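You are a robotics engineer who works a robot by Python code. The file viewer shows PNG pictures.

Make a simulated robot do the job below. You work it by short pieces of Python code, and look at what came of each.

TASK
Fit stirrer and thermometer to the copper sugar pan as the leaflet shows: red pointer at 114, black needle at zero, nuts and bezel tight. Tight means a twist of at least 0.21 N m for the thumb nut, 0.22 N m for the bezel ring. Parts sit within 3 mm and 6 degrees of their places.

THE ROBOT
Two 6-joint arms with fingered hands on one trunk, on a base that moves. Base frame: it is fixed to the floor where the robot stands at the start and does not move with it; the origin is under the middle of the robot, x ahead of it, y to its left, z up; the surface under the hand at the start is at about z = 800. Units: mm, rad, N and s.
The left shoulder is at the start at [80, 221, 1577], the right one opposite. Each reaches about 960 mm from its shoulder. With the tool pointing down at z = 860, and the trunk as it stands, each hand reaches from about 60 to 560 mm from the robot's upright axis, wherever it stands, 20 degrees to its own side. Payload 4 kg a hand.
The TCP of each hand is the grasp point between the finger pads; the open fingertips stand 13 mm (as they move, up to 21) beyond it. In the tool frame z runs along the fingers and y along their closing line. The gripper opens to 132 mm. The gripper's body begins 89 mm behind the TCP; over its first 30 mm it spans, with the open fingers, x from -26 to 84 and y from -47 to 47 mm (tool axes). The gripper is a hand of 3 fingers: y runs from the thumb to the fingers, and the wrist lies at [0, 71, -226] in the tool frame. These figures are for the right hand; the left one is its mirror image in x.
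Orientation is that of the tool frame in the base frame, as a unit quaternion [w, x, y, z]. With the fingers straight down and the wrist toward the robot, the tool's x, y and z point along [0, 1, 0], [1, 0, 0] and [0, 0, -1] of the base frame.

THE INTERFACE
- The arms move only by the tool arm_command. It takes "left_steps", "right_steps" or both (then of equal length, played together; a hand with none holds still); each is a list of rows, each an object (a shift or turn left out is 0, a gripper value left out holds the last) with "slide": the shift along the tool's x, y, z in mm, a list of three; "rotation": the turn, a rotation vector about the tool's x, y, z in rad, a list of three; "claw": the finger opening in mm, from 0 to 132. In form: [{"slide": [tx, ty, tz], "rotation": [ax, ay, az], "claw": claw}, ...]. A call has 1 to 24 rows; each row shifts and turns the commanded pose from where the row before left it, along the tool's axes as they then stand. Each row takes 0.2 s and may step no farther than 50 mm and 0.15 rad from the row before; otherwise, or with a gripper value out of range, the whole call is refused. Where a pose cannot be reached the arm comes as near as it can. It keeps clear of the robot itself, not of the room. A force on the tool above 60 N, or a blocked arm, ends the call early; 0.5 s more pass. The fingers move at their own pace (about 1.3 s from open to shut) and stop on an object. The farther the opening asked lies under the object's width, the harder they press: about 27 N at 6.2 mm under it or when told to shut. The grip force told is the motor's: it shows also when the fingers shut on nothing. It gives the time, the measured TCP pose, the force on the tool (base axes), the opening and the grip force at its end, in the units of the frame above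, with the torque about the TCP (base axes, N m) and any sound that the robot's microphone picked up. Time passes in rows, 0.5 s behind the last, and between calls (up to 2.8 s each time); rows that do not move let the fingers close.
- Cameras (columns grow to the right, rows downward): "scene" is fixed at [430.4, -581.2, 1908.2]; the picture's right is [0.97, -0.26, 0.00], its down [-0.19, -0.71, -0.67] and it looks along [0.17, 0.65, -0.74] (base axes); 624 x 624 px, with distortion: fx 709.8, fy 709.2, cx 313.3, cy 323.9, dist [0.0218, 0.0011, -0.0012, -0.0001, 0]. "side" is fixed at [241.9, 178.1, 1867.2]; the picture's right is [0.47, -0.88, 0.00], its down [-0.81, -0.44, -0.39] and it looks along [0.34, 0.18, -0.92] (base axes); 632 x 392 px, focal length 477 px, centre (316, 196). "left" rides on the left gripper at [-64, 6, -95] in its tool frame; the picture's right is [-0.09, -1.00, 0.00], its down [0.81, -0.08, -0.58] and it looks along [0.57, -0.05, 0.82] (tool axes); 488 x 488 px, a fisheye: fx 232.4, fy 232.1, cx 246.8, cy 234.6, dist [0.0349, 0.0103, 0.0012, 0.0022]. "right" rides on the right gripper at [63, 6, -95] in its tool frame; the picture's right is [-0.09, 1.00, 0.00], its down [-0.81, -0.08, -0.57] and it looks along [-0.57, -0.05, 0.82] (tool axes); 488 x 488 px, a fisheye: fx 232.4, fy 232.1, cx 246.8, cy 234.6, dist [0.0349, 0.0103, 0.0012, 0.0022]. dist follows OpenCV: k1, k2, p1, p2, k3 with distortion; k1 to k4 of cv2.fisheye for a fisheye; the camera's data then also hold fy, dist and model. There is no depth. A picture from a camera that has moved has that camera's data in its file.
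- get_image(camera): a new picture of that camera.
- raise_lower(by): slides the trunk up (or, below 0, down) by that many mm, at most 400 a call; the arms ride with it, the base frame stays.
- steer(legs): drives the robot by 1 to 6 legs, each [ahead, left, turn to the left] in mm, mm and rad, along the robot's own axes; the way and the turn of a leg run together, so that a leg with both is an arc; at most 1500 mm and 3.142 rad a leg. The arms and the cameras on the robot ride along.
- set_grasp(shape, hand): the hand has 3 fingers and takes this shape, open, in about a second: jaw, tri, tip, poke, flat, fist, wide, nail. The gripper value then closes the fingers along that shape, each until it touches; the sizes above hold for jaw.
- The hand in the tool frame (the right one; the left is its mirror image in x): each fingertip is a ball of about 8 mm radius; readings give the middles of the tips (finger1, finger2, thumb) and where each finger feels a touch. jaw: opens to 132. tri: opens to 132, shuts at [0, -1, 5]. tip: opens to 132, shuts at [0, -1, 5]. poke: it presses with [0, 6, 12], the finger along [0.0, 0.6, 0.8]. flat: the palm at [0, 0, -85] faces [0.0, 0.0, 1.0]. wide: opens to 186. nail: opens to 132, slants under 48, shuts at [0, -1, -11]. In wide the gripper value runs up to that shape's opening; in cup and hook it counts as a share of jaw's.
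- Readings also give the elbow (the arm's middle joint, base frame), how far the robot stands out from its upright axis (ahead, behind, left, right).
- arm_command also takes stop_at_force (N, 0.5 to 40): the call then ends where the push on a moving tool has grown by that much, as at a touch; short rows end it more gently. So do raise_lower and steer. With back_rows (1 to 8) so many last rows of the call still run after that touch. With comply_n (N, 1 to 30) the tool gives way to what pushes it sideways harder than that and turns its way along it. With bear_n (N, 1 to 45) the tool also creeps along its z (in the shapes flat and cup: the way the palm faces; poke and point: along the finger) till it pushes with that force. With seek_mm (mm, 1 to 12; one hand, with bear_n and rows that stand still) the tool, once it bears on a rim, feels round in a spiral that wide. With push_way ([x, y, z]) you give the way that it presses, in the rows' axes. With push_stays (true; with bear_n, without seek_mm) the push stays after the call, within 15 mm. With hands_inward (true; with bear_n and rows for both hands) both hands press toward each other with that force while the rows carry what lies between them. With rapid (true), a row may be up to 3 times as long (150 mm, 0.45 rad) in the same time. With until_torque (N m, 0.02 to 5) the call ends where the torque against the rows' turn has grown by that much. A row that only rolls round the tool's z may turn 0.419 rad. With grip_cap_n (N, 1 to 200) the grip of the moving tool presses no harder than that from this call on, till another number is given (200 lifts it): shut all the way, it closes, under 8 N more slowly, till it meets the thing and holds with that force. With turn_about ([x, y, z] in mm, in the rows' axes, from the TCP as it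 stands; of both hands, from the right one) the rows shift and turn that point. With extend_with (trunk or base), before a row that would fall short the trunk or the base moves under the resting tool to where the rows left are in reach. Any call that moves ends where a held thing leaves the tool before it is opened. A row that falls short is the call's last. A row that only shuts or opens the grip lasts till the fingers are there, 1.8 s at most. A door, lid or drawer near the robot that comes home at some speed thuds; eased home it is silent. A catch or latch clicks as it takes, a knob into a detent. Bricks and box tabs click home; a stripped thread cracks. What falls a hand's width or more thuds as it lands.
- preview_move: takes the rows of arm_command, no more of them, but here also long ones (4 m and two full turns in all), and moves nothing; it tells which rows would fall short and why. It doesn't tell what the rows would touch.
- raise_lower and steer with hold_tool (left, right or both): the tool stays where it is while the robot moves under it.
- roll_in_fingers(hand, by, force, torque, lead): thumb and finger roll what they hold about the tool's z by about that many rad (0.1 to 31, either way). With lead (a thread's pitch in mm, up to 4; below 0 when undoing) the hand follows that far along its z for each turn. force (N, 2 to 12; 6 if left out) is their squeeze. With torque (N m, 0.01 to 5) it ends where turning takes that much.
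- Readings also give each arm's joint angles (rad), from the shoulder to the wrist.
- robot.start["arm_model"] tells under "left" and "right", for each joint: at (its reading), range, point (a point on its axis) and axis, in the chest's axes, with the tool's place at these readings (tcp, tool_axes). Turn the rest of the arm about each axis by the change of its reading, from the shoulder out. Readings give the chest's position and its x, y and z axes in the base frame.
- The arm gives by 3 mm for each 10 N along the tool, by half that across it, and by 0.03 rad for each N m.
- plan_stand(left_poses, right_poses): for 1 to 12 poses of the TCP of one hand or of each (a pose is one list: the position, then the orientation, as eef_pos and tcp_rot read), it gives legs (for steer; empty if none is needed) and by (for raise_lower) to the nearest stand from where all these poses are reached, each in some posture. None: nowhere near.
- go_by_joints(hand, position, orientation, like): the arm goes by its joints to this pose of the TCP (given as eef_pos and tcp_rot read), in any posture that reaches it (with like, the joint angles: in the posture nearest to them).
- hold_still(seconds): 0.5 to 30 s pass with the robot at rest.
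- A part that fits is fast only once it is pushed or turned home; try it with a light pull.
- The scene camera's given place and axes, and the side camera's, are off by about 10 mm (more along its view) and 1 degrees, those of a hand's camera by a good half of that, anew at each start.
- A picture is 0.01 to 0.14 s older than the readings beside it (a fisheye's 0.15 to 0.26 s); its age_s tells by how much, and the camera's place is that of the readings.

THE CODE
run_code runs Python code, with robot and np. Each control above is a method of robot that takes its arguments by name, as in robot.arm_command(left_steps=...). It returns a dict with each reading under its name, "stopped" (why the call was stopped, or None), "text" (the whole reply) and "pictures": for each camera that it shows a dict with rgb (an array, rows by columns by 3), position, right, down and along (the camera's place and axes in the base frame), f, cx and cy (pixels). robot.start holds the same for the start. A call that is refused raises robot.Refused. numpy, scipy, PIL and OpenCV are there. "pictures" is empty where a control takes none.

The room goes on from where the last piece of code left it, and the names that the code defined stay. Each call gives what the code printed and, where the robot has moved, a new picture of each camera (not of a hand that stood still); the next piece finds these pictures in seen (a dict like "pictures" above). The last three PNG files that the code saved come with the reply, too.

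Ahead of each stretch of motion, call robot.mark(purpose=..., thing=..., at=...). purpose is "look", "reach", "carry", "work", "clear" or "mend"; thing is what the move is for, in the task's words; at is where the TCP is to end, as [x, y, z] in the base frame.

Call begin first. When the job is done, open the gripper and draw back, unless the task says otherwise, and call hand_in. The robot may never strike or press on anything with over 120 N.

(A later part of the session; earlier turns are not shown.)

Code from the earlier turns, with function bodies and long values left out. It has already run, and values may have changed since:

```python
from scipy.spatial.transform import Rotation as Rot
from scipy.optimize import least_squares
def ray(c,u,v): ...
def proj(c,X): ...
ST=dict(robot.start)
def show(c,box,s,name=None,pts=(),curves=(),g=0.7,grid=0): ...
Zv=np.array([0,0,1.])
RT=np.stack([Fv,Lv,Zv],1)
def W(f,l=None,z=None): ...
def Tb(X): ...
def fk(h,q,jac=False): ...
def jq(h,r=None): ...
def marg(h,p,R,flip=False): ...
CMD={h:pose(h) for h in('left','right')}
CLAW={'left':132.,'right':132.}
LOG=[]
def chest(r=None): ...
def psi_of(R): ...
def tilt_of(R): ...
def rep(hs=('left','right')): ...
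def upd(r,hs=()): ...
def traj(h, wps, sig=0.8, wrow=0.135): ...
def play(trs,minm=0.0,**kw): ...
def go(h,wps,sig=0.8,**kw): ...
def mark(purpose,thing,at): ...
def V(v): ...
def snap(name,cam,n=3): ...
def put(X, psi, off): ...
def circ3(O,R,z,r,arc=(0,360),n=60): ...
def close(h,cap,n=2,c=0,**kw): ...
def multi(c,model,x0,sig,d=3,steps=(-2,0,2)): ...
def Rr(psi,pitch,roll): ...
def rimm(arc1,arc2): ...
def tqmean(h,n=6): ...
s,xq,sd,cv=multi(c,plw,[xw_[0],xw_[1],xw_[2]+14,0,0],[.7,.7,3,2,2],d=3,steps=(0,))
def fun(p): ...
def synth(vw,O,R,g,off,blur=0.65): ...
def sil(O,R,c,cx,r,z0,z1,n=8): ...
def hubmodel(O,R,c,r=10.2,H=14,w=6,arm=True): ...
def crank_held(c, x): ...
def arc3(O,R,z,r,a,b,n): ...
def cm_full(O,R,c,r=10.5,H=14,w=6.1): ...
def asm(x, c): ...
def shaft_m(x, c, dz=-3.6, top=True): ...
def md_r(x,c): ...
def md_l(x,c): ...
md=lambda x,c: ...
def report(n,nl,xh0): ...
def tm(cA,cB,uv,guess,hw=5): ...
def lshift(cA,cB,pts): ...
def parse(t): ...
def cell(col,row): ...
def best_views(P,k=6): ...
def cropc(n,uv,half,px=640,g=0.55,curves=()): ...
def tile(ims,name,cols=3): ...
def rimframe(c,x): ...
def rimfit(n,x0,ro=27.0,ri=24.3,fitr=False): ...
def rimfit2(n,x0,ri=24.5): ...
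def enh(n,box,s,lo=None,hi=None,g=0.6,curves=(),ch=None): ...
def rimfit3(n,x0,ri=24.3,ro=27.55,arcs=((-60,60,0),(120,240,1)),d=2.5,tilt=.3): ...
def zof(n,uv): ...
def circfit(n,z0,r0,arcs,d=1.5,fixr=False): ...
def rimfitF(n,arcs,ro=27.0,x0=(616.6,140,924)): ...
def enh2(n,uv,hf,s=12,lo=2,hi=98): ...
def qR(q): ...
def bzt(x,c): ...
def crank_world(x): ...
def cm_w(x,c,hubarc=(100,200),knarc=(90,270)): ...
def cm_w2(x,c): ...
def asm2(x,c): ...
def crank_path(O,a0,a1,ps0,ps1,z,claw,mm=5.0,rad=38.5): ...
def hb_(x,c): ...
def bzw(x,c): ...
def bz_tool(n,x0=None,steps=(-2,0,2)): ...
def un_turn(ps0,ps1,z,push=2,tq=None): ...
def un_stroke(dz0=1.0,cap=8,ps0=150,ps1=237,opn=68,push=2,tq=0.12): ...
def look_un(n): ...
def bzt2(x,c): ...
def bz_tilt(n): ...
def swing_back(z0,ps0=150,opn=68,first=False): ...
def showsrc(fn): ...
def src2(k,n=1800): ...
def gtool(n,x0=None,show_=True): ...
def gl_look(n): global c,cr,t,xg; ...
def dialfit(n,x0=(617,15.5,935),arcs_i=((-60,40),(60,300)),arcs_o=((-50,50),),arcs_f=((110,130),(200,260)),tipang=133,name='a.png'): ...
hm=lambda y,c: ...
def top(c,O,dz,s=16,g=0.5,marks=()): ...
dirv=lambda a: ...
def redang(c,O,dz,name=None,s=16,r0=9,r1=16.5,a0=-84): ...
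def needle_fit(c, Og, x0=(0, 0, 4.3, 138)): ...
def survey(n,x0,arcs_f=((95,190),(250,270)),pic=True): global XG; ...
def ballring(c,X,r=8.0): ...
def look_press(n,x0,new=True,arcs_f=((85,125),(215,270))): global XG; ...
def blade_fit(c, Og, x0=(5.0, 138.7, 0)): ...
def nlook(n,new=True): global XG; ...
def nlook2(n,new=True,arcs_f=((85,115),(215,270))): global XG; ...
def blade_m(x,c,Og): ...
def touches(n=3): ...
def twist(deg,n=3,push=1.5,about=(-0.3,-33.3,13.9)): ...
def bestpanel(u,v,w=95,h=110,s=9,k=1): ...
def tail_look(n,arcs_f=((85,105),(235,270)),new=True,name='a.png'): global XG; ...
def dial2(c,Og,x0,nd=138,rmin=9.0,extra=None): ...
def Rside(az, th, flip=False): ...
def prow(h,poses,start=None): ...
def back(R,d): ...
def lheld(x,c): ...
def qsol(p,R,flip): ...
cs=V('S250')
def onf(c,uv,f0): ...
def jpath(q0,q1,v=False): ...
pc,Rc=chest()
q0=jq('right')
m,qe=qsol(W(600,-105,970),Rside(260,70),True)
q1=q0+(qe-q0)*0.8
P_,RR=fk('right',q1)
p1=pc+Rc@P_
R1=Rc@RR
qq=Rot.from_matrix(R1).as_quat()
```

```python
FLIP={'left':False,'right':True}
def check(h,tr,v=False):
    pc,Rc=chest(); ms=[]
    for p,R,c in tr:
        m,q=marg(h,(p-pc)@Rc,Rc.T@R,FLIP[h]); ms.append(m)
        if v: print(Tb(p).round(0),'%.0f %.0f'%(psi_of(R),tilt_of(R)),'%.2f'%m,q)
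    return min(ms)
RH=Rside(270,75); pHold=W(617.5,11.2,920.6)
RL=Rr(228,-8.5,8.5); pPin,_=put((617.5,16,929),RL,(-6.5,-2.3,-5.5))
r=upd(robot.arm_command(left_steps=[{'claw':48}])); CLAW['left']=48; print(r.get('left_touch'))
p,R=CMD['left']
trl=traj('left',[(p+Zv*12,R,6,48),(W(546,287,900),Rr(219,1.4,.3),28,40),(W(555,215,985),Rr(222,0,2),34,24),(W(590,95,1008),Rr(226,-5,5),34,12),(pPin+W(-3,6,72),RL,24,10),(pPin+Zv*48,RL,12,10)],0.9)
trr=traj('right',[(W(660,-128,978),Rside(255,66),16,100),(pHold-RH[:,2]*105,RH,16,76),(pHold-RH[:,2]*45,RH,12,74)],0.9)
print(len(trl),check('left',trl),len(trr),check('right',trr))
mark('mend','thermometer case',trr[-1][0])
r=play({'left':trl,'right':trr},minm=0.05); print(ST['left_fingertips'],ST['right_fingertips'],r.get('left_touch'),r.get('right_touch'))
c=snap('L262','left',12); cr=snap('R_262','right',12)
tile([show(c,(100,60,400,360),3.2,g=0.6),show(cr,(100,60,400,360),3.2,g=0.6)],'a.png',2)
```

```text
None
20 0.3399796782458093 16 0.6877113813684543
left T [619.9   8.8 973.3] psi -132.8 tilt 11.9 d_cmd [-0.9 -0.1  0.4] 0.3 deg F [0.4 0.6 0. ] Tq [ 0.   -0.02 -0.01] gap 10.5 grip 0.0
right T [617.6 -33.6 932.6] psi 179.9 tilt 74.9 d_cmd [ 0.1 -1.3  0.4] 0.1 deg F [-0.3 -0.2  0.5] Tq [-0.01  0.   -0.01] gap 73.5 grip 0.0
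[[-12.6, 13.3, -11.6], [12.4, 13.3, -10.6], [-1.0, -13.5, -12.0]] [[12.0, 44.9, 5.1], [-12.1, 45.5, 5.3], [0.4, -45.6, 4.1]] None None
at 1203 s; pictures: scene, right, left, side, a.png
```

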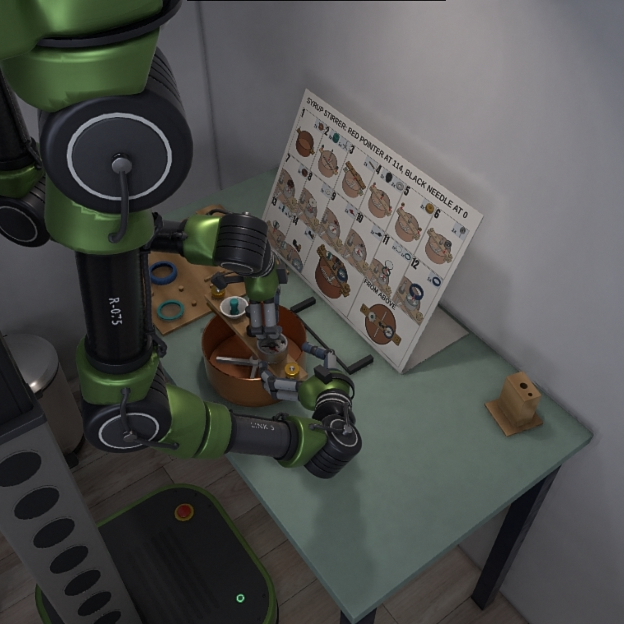

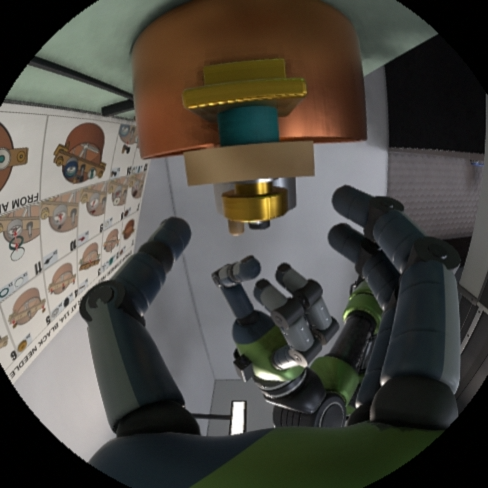

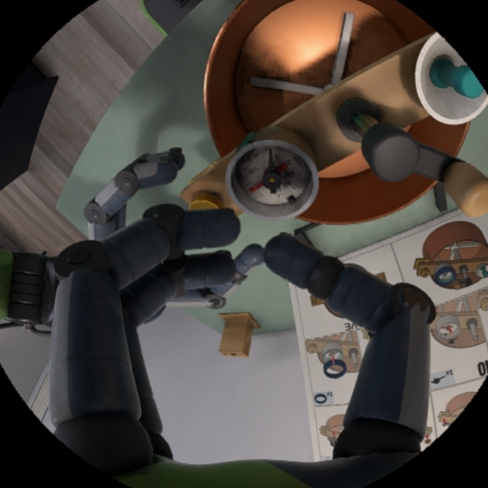

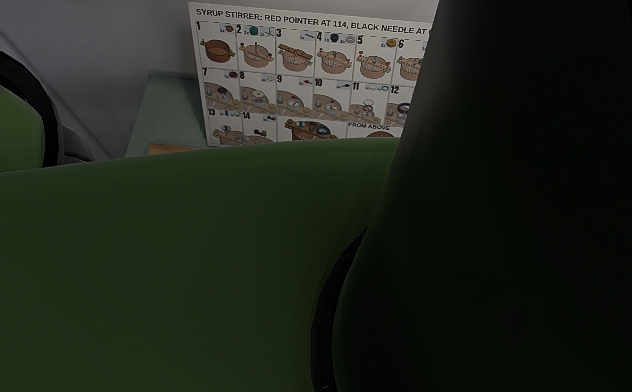

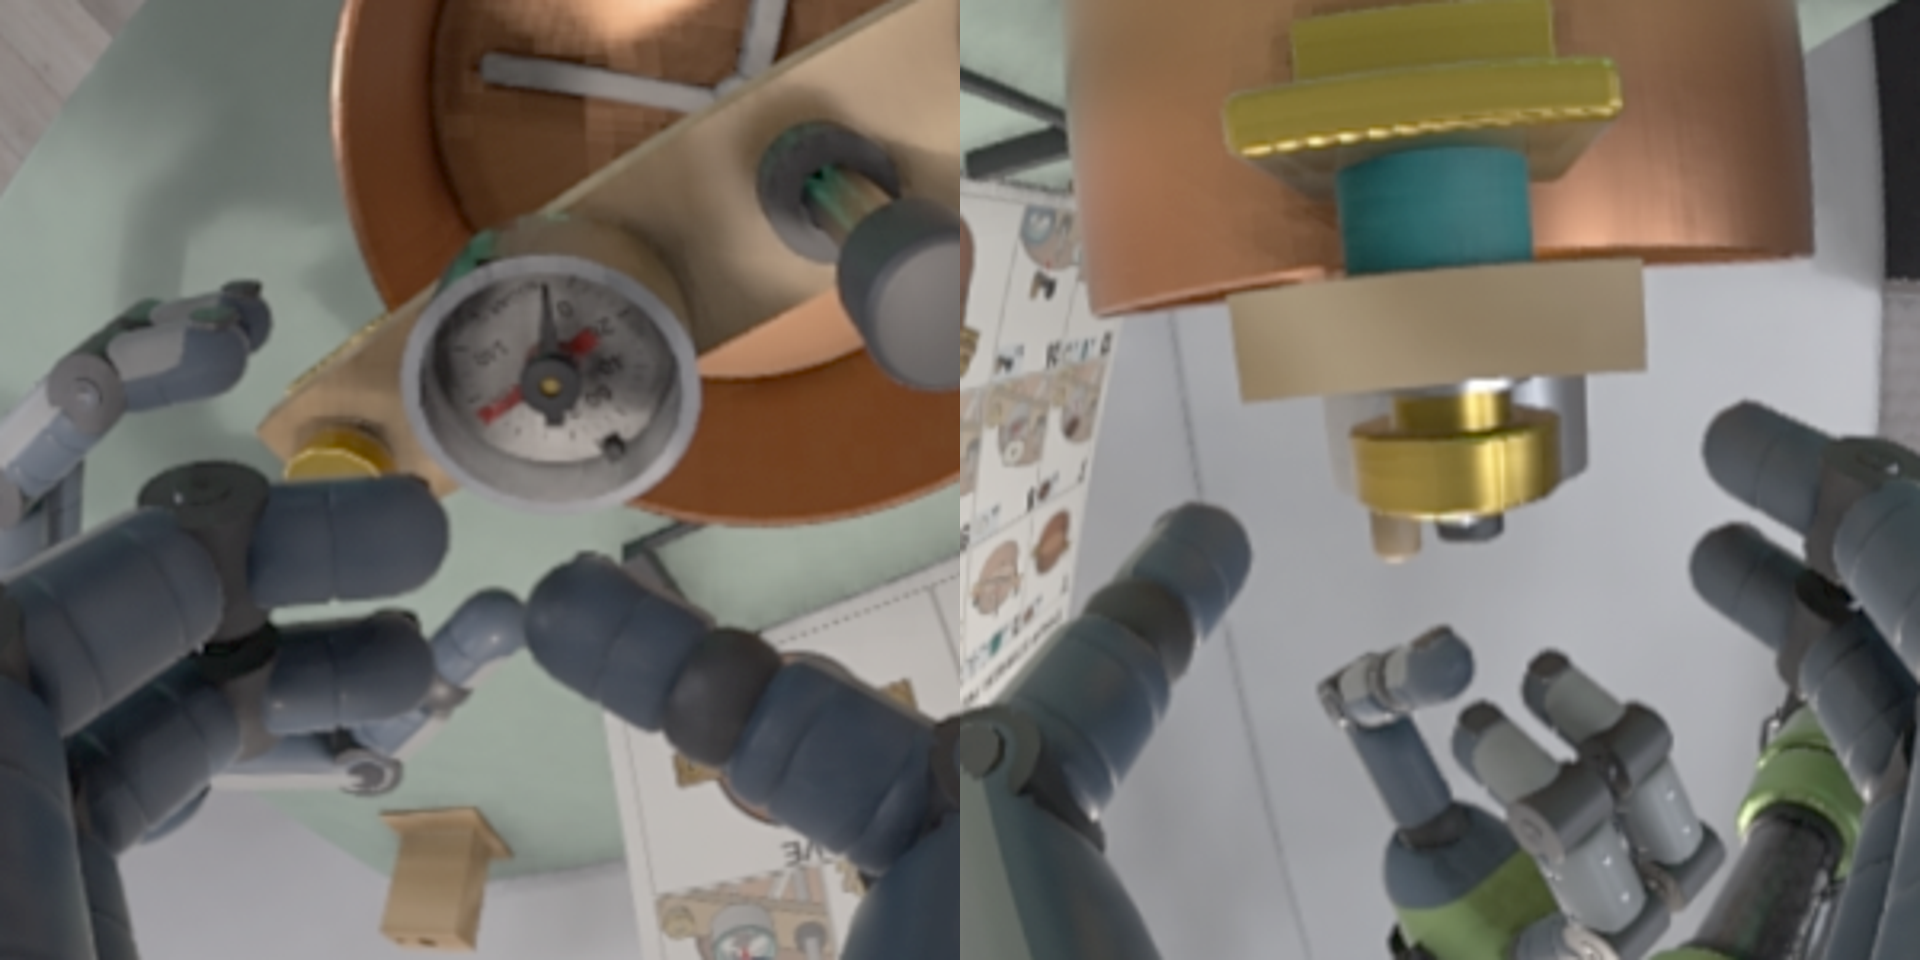

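```python
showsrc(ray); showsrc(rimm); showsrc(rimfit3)
px=lambda x,y:np.array([100+(x-960+.5)/3.2-.5,60+(y+.5)/3.2-.5])
obs=[px(1228,295),px(1642,260),px(1646,368),px(1243,402)]
def cor(x): return np.array([W([x[0]+25,x[1],x[2]-x[3]]),W([x[0]-25,x[1],x[2]-x[3]]),W([x[0]-25,x[1],x[2]]),W([x[0]+25,x[1],x[2]])])
s=least_squares(lambda x:(proj(cr,cor(x))-obs).ravel(),[617,-68,905,12]); print('bridge end',s.x,s.fun.round(1))
co=V('R_259'); u,v=proj(co,W([617,-60,890])[None])[0]
show(co,(u-40,v-35,u+40,v+35),12,'a.png',g=0.6,grid=10)
show(cr,(170,60,330,240),6,'b.png',g=0.6,grid=10,curves=[proj(cr,circ3(W(617.5,16,933),RT,z,27.55,n=72)[0]) for z in (0,-27.5)])
```

```text
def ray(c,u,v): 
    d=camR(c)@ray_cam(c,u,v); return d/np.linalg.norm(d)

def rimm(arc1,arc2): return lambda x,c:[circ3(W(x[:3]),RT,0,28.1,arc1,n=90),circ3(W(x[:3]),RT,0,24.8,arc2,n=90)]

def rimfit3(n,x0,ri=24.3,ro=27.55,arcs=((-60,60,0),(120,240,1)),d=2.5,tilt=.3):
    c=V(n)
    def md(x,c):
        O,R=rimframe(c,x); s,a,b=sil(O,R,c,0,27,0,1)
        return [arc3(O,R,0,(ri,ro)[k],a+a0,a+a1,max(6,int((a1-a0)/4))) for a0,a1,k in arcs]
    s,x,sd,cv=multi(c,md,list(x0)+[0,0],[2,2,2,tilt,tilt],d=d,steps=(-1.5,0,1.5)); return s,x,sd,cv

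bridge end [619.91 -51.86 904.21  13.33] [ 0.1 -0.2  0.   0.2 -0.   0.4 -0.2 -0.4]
at 1203 s; pictures: a.png, b.png
```

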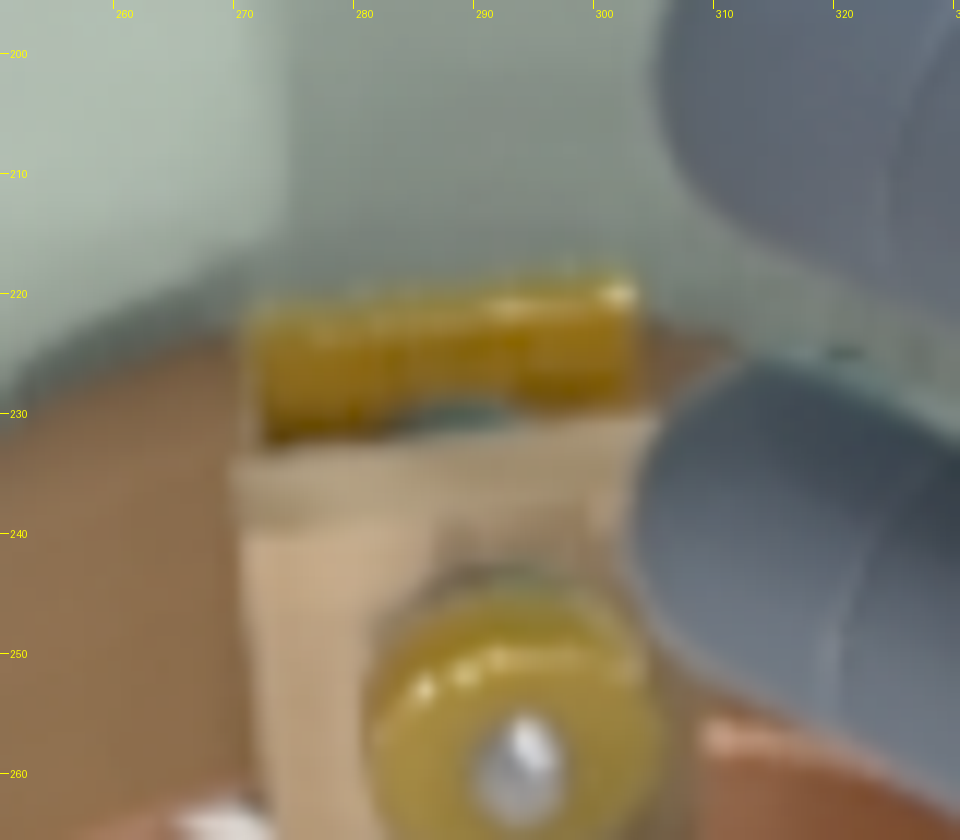

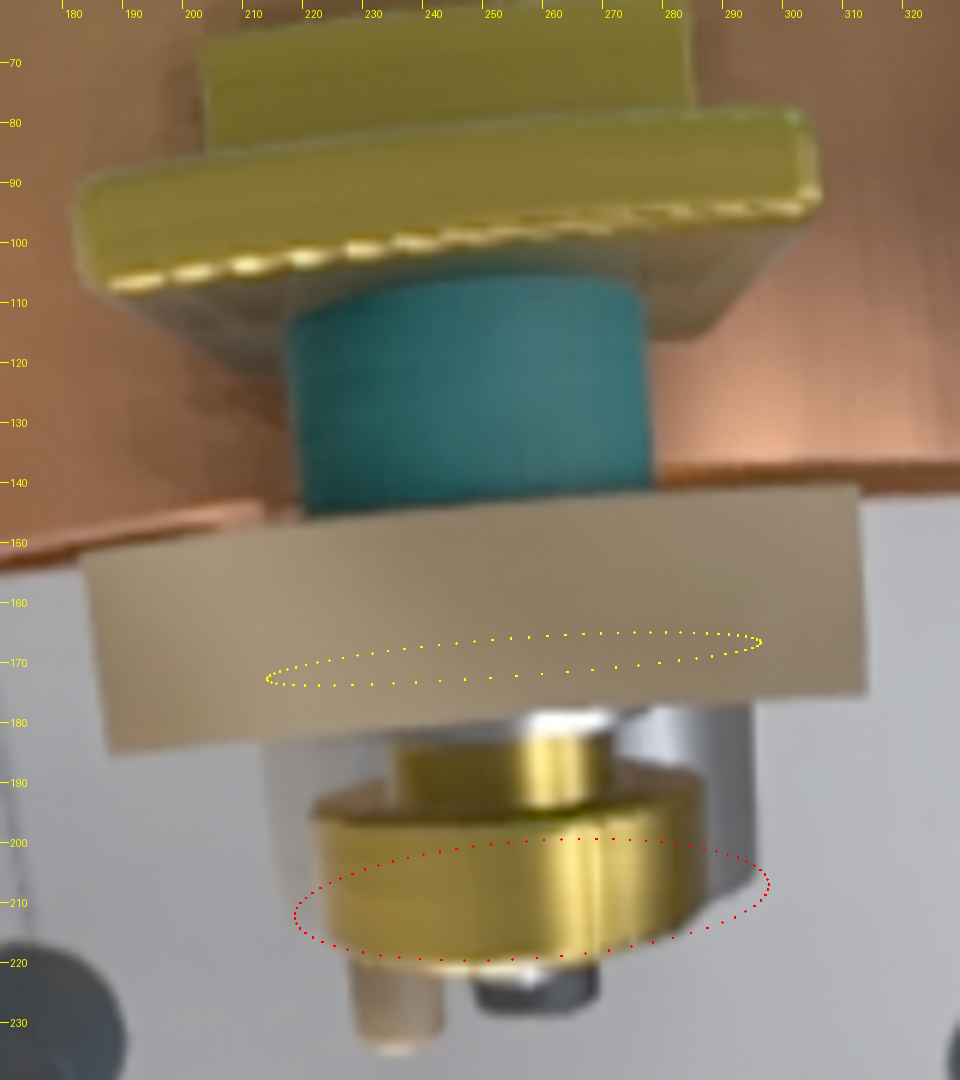

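```python
def tri2(obs_):
    s=least_squares(lambda x:np.concatenate([proj(c_,W(x)[None])[0]-np.array(uv) for c_,uv in obs_]),[617,-68,890]); return s.x.round(1),s.fun.round(1)
print('bridge far top',tri2([(cr,(188,185.3)),(co,(270.5,240))]))
print('bridge far bottom',tri2([(cr,(183,152)),(co,(270,233.7))]))
print('lug far top',tri2([(cr,(185,108)),(co,(271,223.5))]))
print('lug near top',tri2([(cr,(306,94)),(co,(303.3,220.5))]))
print('cam',Tb(cr['position']))
s,xk,sd,cv=rimfit3('L262',[617.5,16,933]); print(xk,sd)
show(c,(215,125,330,235),8,'a.png',g=0.6,curves=cv[0])
```

```text
bridge far top (array([642.1, -60.8, 903.3]), array([ 0.2,  0. , -0.6, -0.1]))
bridge far bottom (array([642.3, -61.1, 891.3]), array([ 0.3,  0. , -1.1, -0.3]))
lug far top (array([638.9, -65. , 876.8]), array([ 0.1,  0. , -0.4, -0.1]))
lug near top (array([599.2, -63.6, 875.2]), array([ 0., -0., -0.,  0.]))
cam [ 618.25 -142.09  893.58]
[617.24  18.45 933.33  -0.03  -0.03] [0.14 0.17 0.36 0.28 0.27]
at 1203 s; pictures: a.png
```

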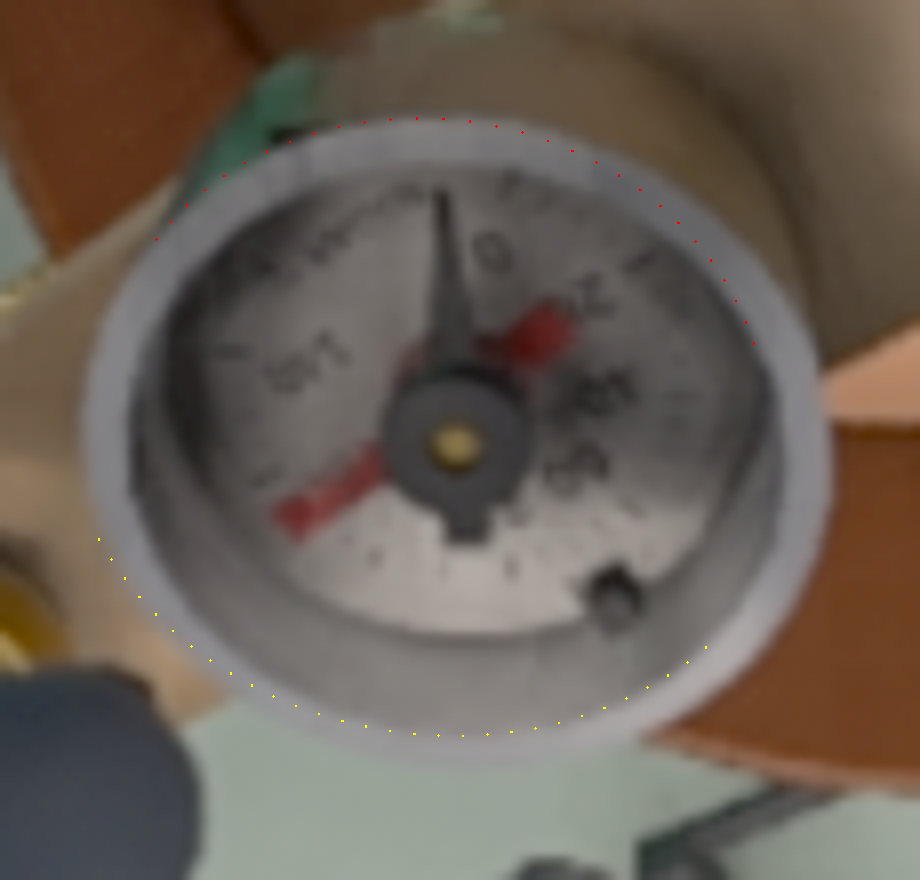

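```python
pHold=W(618.6,12.0,920.2)
mark('mend','thermometer case',pHold)
r=go('right',[(pHold-RH[:,2]*10,RH,8,72),(pHold,RH,4,70)],sig=0.5,stop_at_force=3); print(ST['right_fingertips'],r.get('right_touch'))
c=snap('L263','left',12); cr=snap('R_263','right',12)
def case2(ao=(0,355),ai=None,hub=True):
    def m(x,c):
        O=W(x[:3]); a0=np.degrees(np.arctan2(*Tb(c['position']-O)[1::-1]))
        out=[circ3(O,RT,0,27.55,[(a0+a,a0+b) for a,b in ao],n=72),circ3(O,RT,0,24.3,[(a0+a,a0+b) for a,b in (ai or [(-100,100)])],n=72)]
        return out
    return m
s,xk,sd,cv=multi(c,case2([(-175,180)]),[617.5,16,933],[2,2,2],d=3); print(xk,sd)
p,R=CMD['right']; tips=[p+R@np.array(a) for a in ST['right_fingertips']]
tile([show(c,(160,100,360,280),4.8,g=0.6,curves=cv[0],pts=[proj(c,a[None])[0] for a in tips]),show(cr,(140,90,360,288),4.36,g=0.6,curves=[proj(cr,circ3(W(618.6,16.8,932.5),RT,z,27.55,n=72)[0]) for z in (0,-27.5)])],'a.png',2)
```

```text
right T [619.1  11.8 920.6] psi 179.9 tilt 74.9 d_cmd [ 0.5 -0.2  0.4] 0.1 deg F [-0.3 -0.5  0.3] Tq [-0.02 -0.01  0.  ] gap 70.9 grip 0.0
[[11.5, 44.0, 4.9], [-12.1, 43.9, 5.3], [0.4, -45.2, 4.0]] None
[620.43  17.93 934.47] [0.07 0.07 0.18]
at 1206 s; pictures: scene, right, side, a.png
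```

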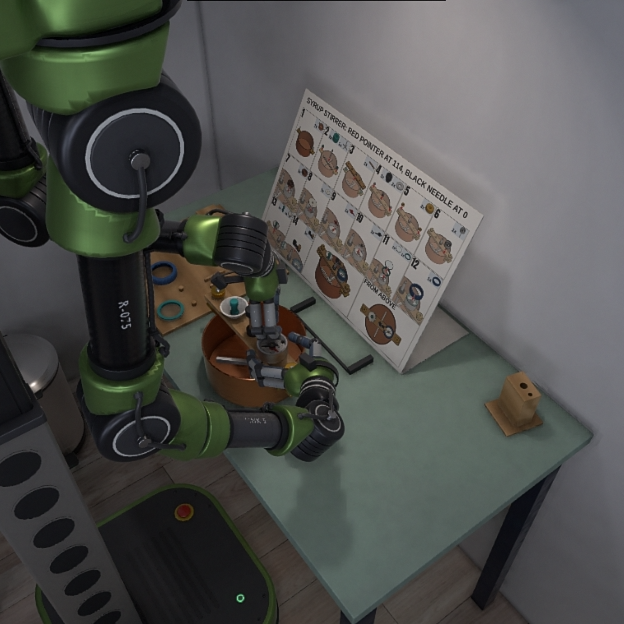

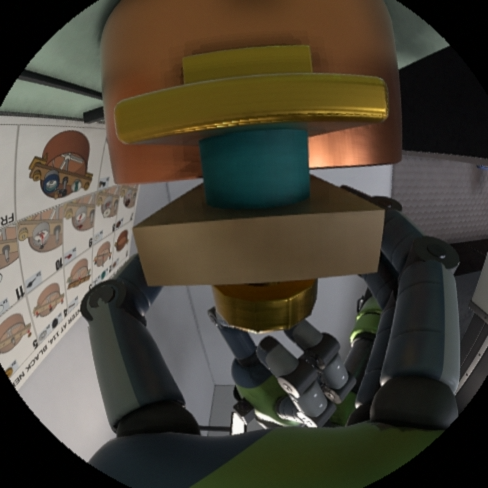

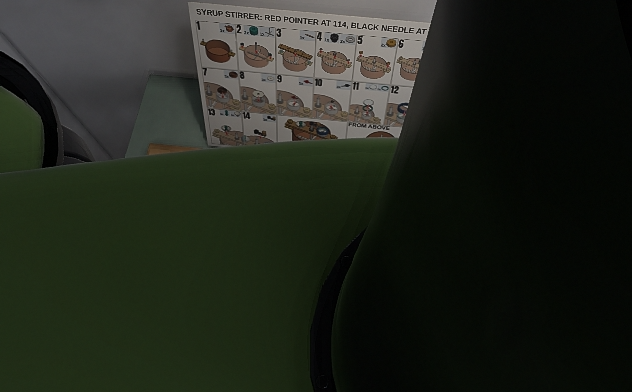

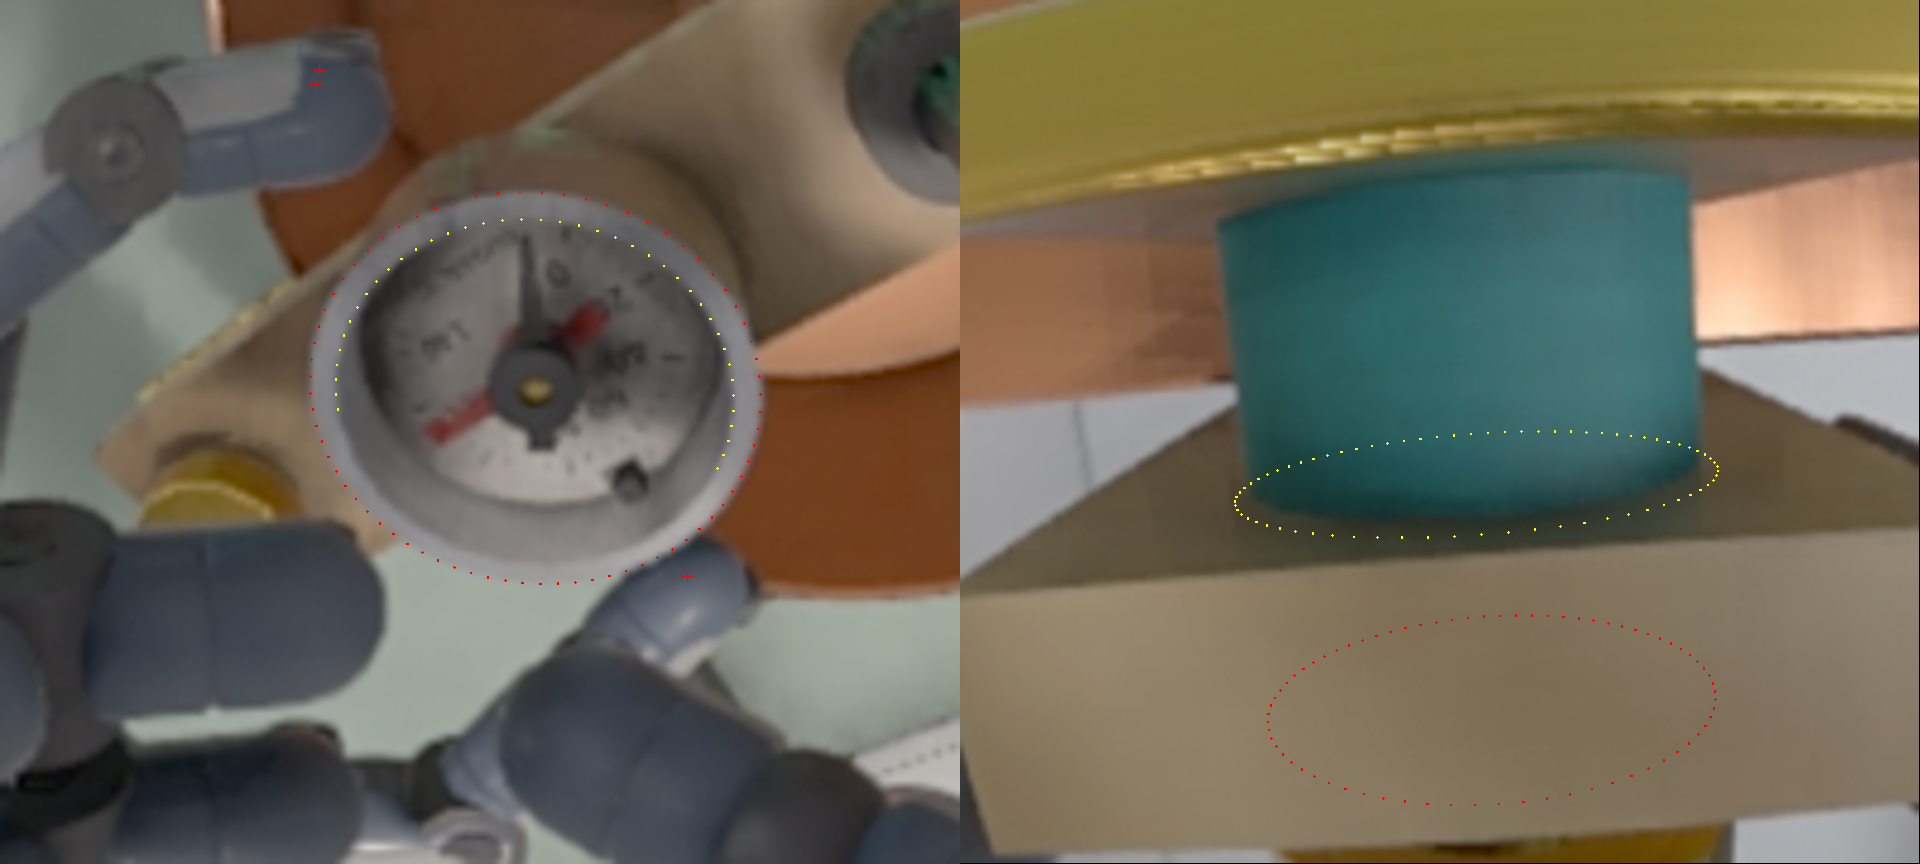

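```python
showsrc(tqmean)
r=upd(robot.arm_command(right_steps=[{},{}])); F0R=np.array(r['right_mean force']) if 'right_mean force' in r else None; print(F0R)
r=close('right',8,n=3); print(r.get('right_mean force') and Tb(r['right_mean force']))
c=snap('L264','left',12)
s,xk,sd,cv=multi(c,case2([(-175,180)]),xk,[2,2,2],d=2,steps=(-1,0,1)); print(xk,sd)
p,R=CMD['right']; tips=[p+R@np.array(a) for a in ST['right_fingertips']]
show(c,(160,100,360,280),6,'a.png',g=0.6,curves=cv[0],pts=[proj(c,a[None])[0] for a in tips])
```

```text
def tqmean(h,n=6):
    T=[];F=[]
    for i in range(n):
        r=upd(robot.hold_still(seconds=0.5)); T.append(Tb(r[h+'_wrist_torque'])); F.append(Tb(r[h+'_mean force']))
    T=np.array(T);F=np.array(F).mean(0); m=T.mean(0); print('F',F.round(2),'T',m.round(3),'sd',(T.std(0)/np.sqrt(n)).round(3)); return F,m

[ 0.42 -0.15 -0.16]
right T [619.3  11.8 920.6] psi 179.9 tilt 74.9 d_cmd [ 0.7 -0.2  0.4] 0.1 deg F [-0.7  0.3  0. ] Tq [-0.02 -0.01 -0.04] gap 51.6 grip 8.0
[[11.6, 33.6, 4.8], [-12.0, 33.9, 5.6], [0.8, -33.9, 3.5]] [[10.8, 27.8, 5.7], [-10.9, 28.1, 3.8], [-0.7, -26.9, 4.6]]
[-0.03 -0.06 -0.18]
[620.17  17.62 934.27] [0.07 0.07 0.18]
at 1208 s; pictures: scene, right, side, a.png
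```

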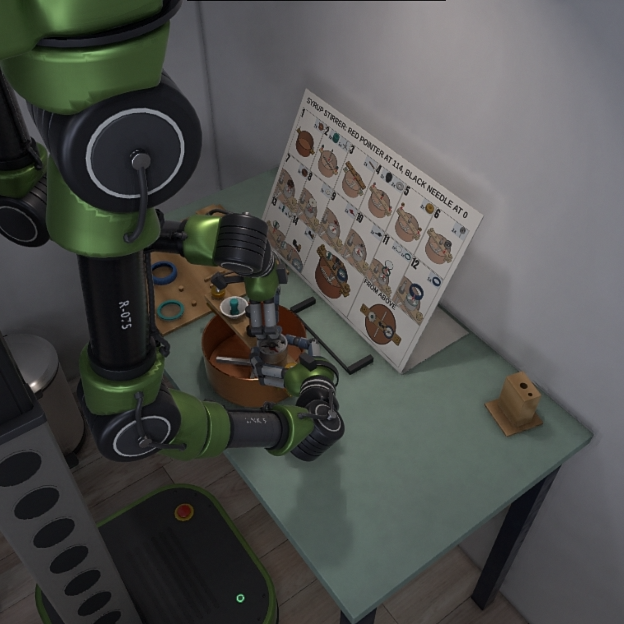

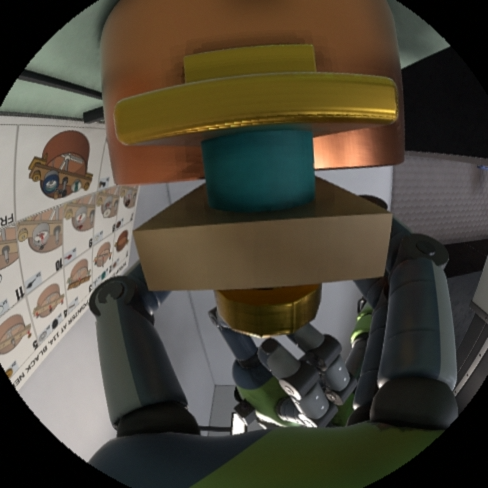

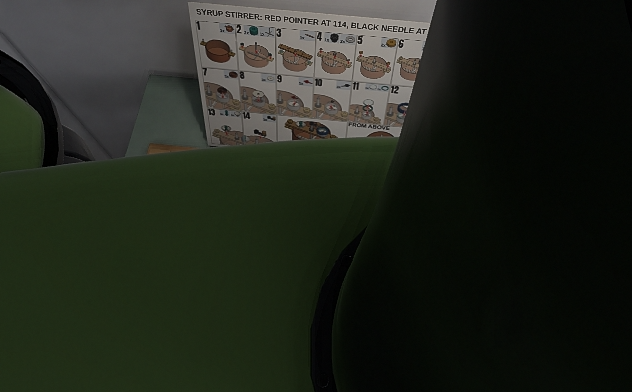

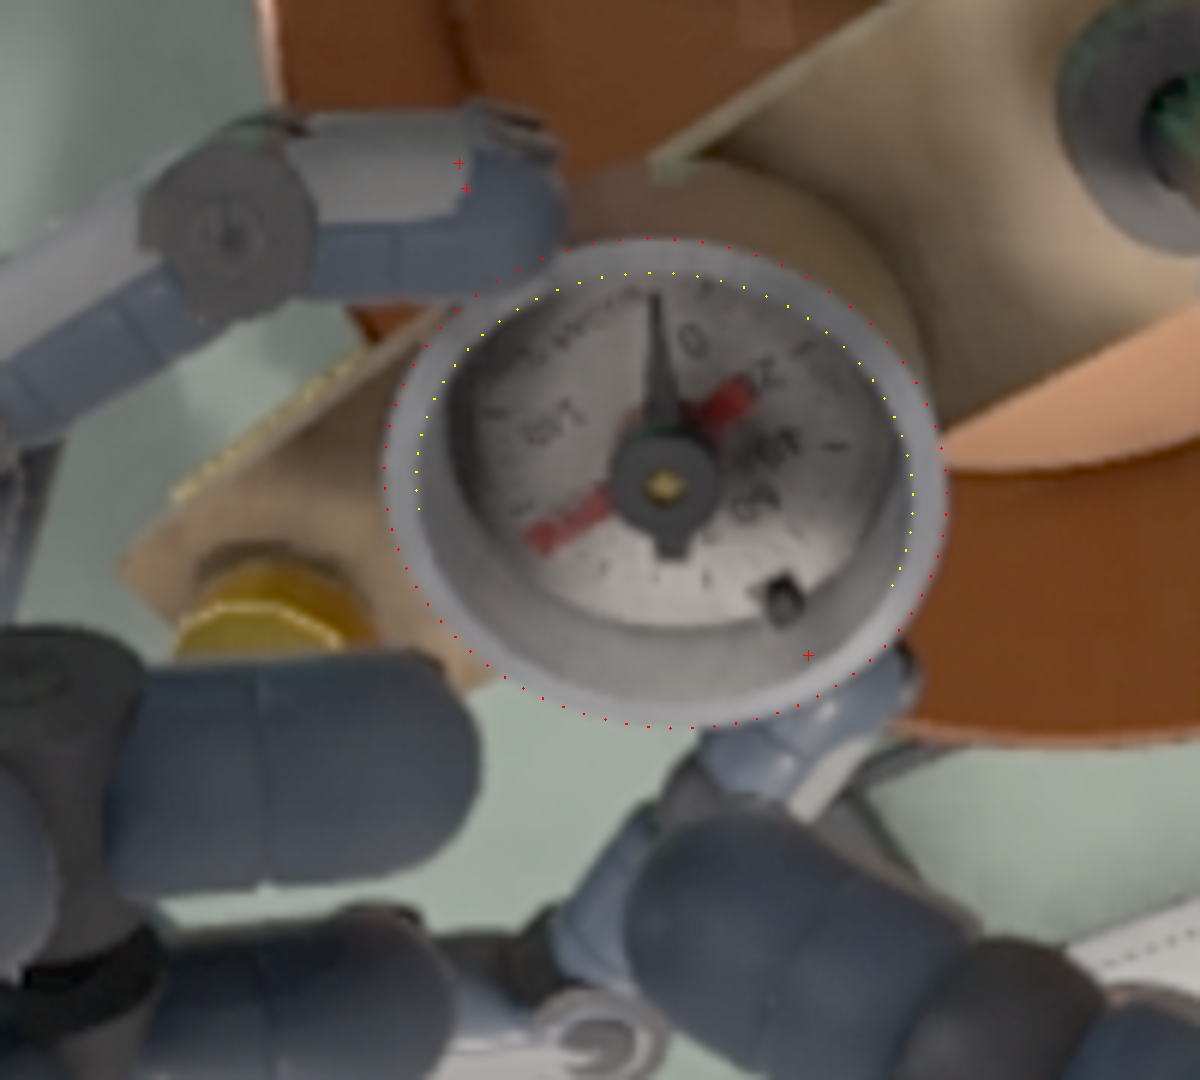

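```python
for i,l in enumerate(LOG):
    if l.get('left_shape')=='nail' and l['left_finger_gap']<16 and l.get('left_touch') and 225<i<256:
        print(i,l['left_finger_gap'],l['left_grip_force'],l['left_fingertips'],l['left_touch'])
print(xq)
tile([show(V(n),(195,165,315,285),5.3,g=0.45) for n in ('L104','L106','L107','L114','L116','L117')],'a.png',3)
```

```text
229 14.1 0.0 [[-12.2, 14.5, -10.8], [11.7, 14.3, -11.1], [0.4, -16.2, -11.7]] [None, [17.6, 22.0, -8.2], None]
230 13.7 0.1 [[-12.2, 14.5, -10.8], [11.7, 14.3, -11.1], [0.4, -16.2, -11.7]] [None, [16.6, 22.3, -8.3], None]
231 10.2 0.1 [[-12.3, 13.2, -10.9], [11.7, 13.0, -10.5], [0.2, -14.5, -11.8]] [None, [18.5, 15.8, -9.2], None]
232 9.9 0.1 [[-12.3, 13.2, -10.9], [11.5, 14.1, -9.9], [0.2, -14.5, -11.8]] [None, [18.7, 16.9, -10.7], None]
234 2.5 4.0 [[-12.2, 10.6, -10.6], [12.0, 6.9, -12.1], [0.6, -9.1, -12.6]] [[-7.6, 5.8, -3.1], None, [-2.0, -5.5, -6.6]]
235 8.7 0.0 [[-12.0, 13.1, -11.1], [12.2, 10.4, -11.5], [0.5, -12.0, -13.4]] [[-12.6, 12.4, -2.9], [19.4, 16.8, -12.1], None]
236 8.6 0.1 [[-12.0, 13.1, -11.1], [12.2, 10.4, -11.5], [0.5, -12.0, -13.4]] [[-12.3, 13.2, -2.8], [18.6, 14.5, -12.2], None]
237 0.0 2.9 [[-12.4, 9.0, -11.1], [10.8, 4.2, -12.1], [-0.3, -9.0, -12.8]] [[-9.9, 2.9, -6.8], None, [-5.0, -4.9, -5.0]]
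238 0.0 3.0 [[-12.4, 9.0, -11.1], [10.8, 4.2, -12.1], [0.3, -9.2, -12.7]] [[-10.0, 3.0, -6.1], None, [-5.2, -6.4, -3.8]]
241 1.5 3.3 [[-12.8, 10.0, -10.0], [12.1, 6.3, -11.4], [0.0, -9.6, -13.0]] [[-7.4, 5.4, -2.9], None, [-4.2, -6.0, -5.1]]
242 1.5 3.4 [[-12.8, 10.0, -10.0], [12.1, 6.3, -11.4], [0.0, -9.6, -13.0]] [[-6.5, 5.0, -2.7], None, [-5.7, -6.6, -4.1]]
243 1.5 3.9 [[-12.8, 10.0, -10.0], [12.1, 6.3, -11.4], [0.0, -9.6, -13.0]] [[-6.2, 4.9, -2.7], None, [-4.8, -7.0, -3.6]]
244 1.5 4.3 [[-12.8, 10.0, -10.0], [12.1, 6.3, -11.4], [0.0, -9.6, -13.0]] [[-6.9, 4.8, -3.3], None, [-4.6, -7.1, -2.3]]
245 1.5 3.7 [[-12.8, 10.0, -10.0], [12.1, 6.3, -11.4], [0.0, -9.6, -13.0]] [[-7.8, 4.8, -3.0], None, [-5.4, -7.4, -3.0]]
246 1.5 3.9 [[-12.8, 10.0, -10.0], [12.1, 6.3, -11.4], [0.0, -9.6, -13.0]] [[-6.8, 5.8, -3.2], None, [-5.0, -7.0, -2.8]]
247 1.5 4.0 [[-12.8, 10.0, -10.0], [12.1, 6.3, -11.4], [-0.2, -9.2, -11.8]] [[-9.2, 10.2, -4.6], None, [-5.5, -6.2, -2.6]]
248 1.7 4.0 [[-12.8, 10.0, -10.0], [12.1, 6.3, -11.4], [0.2, -9.0, -12.8]] [[-9.9, 9.5, -4.0], None, [-5.1, -7.2, -3.2]]
249 1.7 4.2 [[-12.8, 10.0, -10.0], [12.1, 6.3, -11.4], [0.2, -9.0, -12.8]] [[-7.3, 7.5, -4.2], [16.0, 8.8, -3.8], [-6.1, -7.0, -3.3]]
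250 1.7 3.9 [[-12.8, 10.0, -10.0], [12.1, 6.3, -11.4], [0.2, -9.0, -12.8]] [[-8.0, 3.7, -4.5], None, [-5.3, -7.3, -2.5]]
251 1.7 4.1 [[-12.8, 10.0, -10.0], [12.1, 6.3, -11.4], [0.2, -9.0, -12.8]] [[-8.2, 4.1, -4.1], None, [-4.4, -6.8, -3.1]]
252 1.5 3.9 [[-12.8, 10.0, -10.0], [12.1, 6.3, -11.4], [0.2, -9.0, -12.8]] [[-8.6, 5.2, -5.1], None, [-5.0, -4.9, -4.3]]
253 6.9 0.0 [[-11.7, 10.9, -11.4], [12.0, 8.2, -12.4], [0.4, -11.6, -13.0]] [[-12.3, 24.6, -6.0], [15.5, 6.5, -5.0], [0.7, -23.2, -12.7]]
[617.41 145.62 940.86  -0.88   0.04]
at 1208 s; pictures: a.png
```

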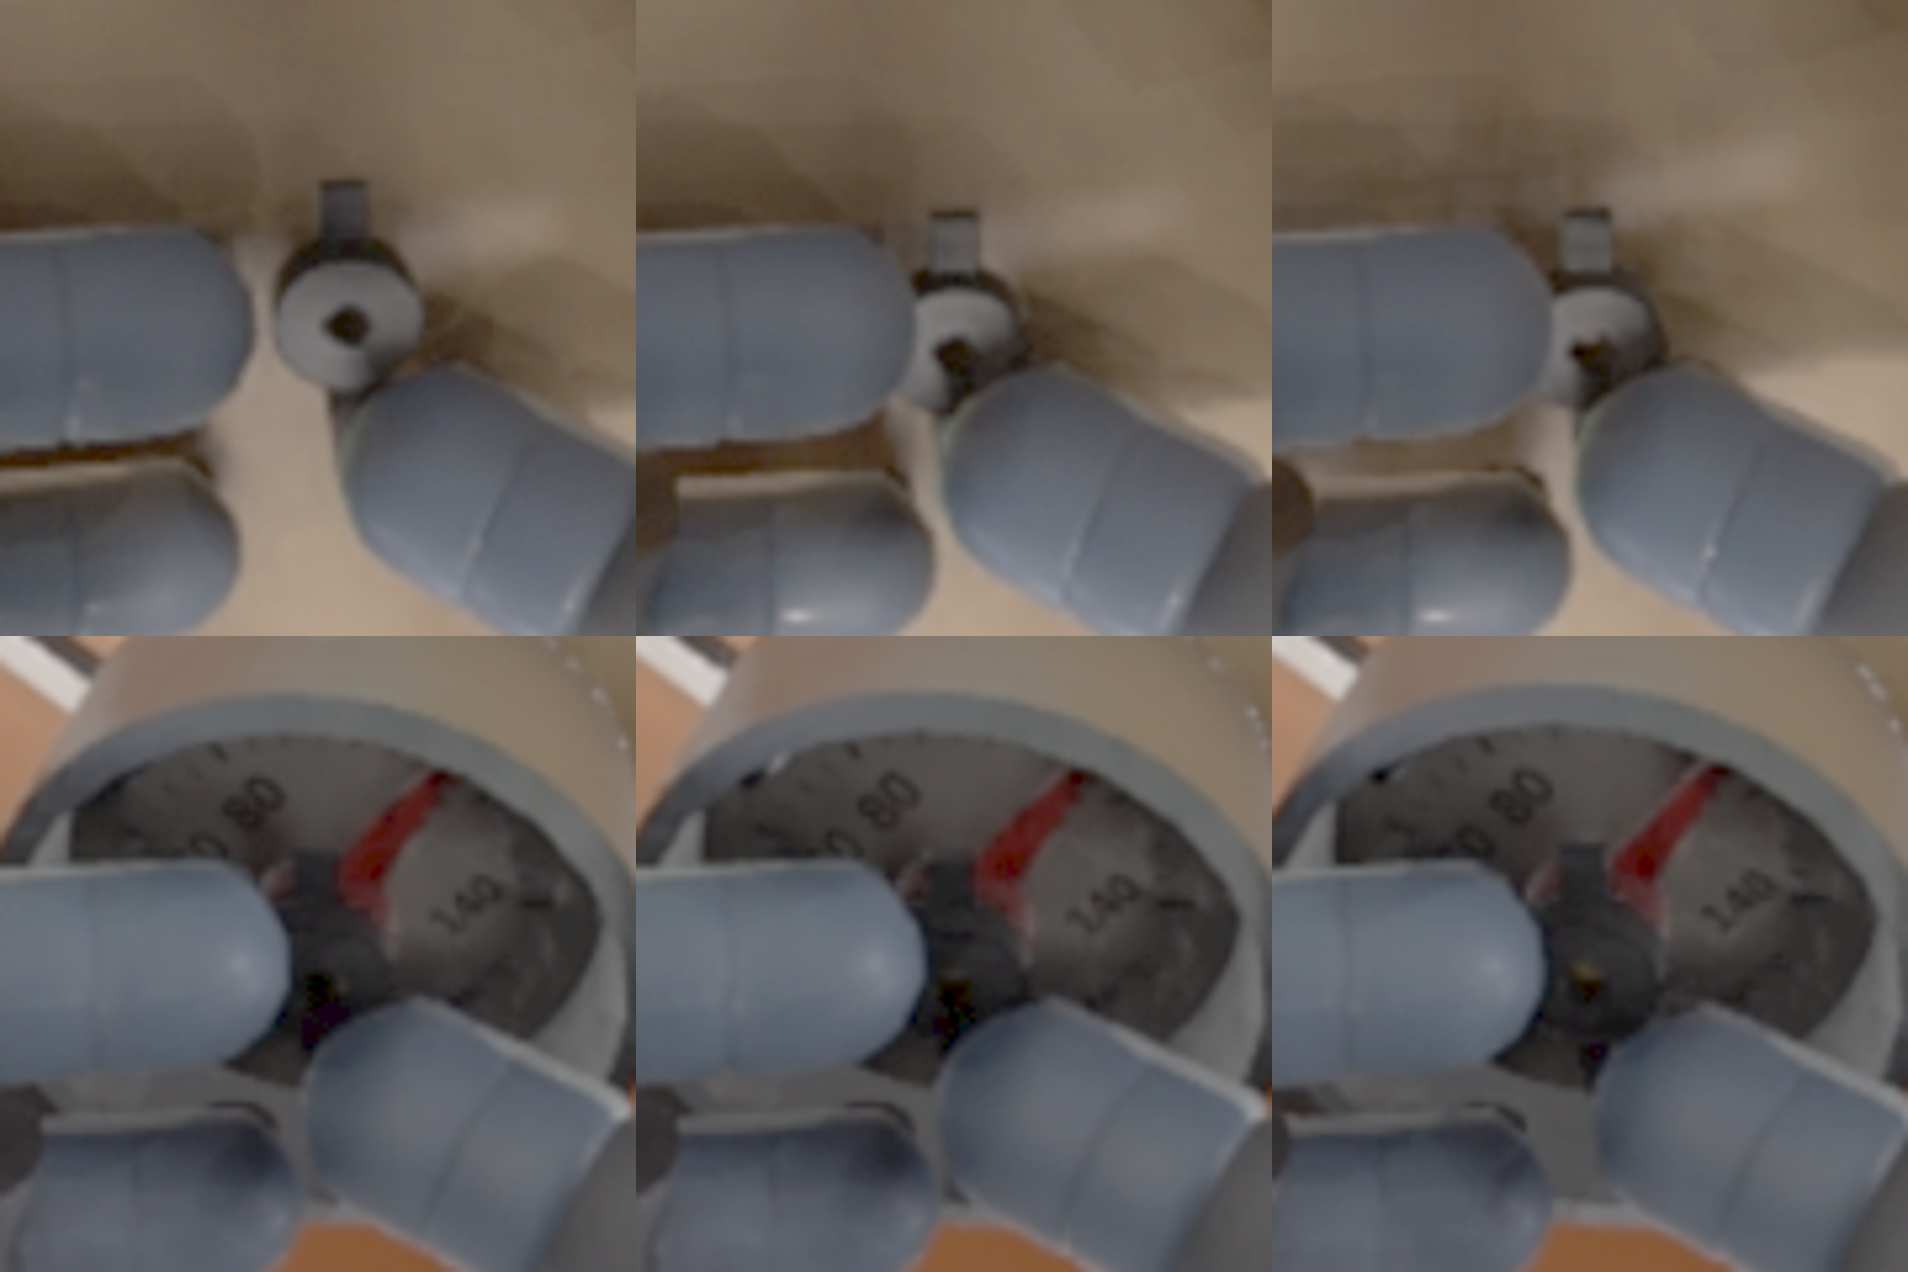

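```python
mark('mend','thermometer case',CMD['right'][0])
p,R=CMD['right']
tr=[(p,R,0),(p-Zv*0.7,R,0),(p-Zv*1.4,R,0)]; tr+=[tr[-1]]*3
r=play({'right':tr},grip_cap_n=22); print(ST['right_fingertips'],r.get('right_touch'),Tb(r['right_mean force']))
HUB=np.array([-6.8,-2.4,-5.5])
ph=W(xk)-Zv*3.9; p1=ph+Zv*11-RL@HUB
mark('mend','black needle',ph-RL@HUB)
r=go('left',[(p1+Zv*8,RL,10,8),(p1,RL,4,8)],sig=0.6,stop_at_force=3); print(ST['left_fingertips'],r.get('left_touch'))
def hubm(x,c,arcs=((-100,100),),spin=True):
    O=W(x[:3]); a0=np.degrees(np.arctan2(*Tb(c['position']-O)[1::-1]))
    return [circ3(O,RT,-x[3],1.75,n=14)]
c=snap('L265','left',24)
s,xk,sd,cv=multi(c,case2([(-75,60)],[(-80,50)]),xk,[2,2,2],d=3,steps=(-1.5,0,1.5)); print(xk,sd)
O=W(xk); p,R=c['tool']; print('hub top in tool',(O-Zv*3.9-p)@R)
show(c,(180,135,330,285),7,'a.png',g=0.5,curves=cv[0]+[proj(c,circ3(O,RT,-3.9,r_,n=24)[0]) for r_ in (1.75,6.05)])
```

```text
right T [618.7  11.8 920.1] psi 179.9 tilt 74.9 d_cmd [ 0.1 -0.2  1.3] 0.1 deg F [1.1 1.5 4.6] Tq [-0.05  0.03  0.03] gap 50.4 grip 21.5
[[11.6, 33.6, 4.8], [-12.0, 33.2, 4.9], [-0.3, -33.2, 4.1]] [[10.9, 27.6, 5.7], [-11.1, 27.5, 3.6], [-0.9, -26.7, 5.1]] [1.06 0.77 3.41]
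left T [624.1  10.3 938.8] psi -132.8 tilt 11.9 d_cmd [ 0.4 -0.   1.5] 0.3 deg F [-0.6  0.2 -0.1] Tq [-0.04  0.01 -0.02] gap 8.7 grip 0.0
[[-11.8, 12.8, -11.3], [11.7, 13.0, -11.3], [0.5, -13.0, -12.2]] None
[618.77  17.25 934.  ] [0.22 0.15 0.54]
hub top in tool [-9.25 -2.85  5.59]
at 1212 s; pictures: scene, left, side, a.png
```

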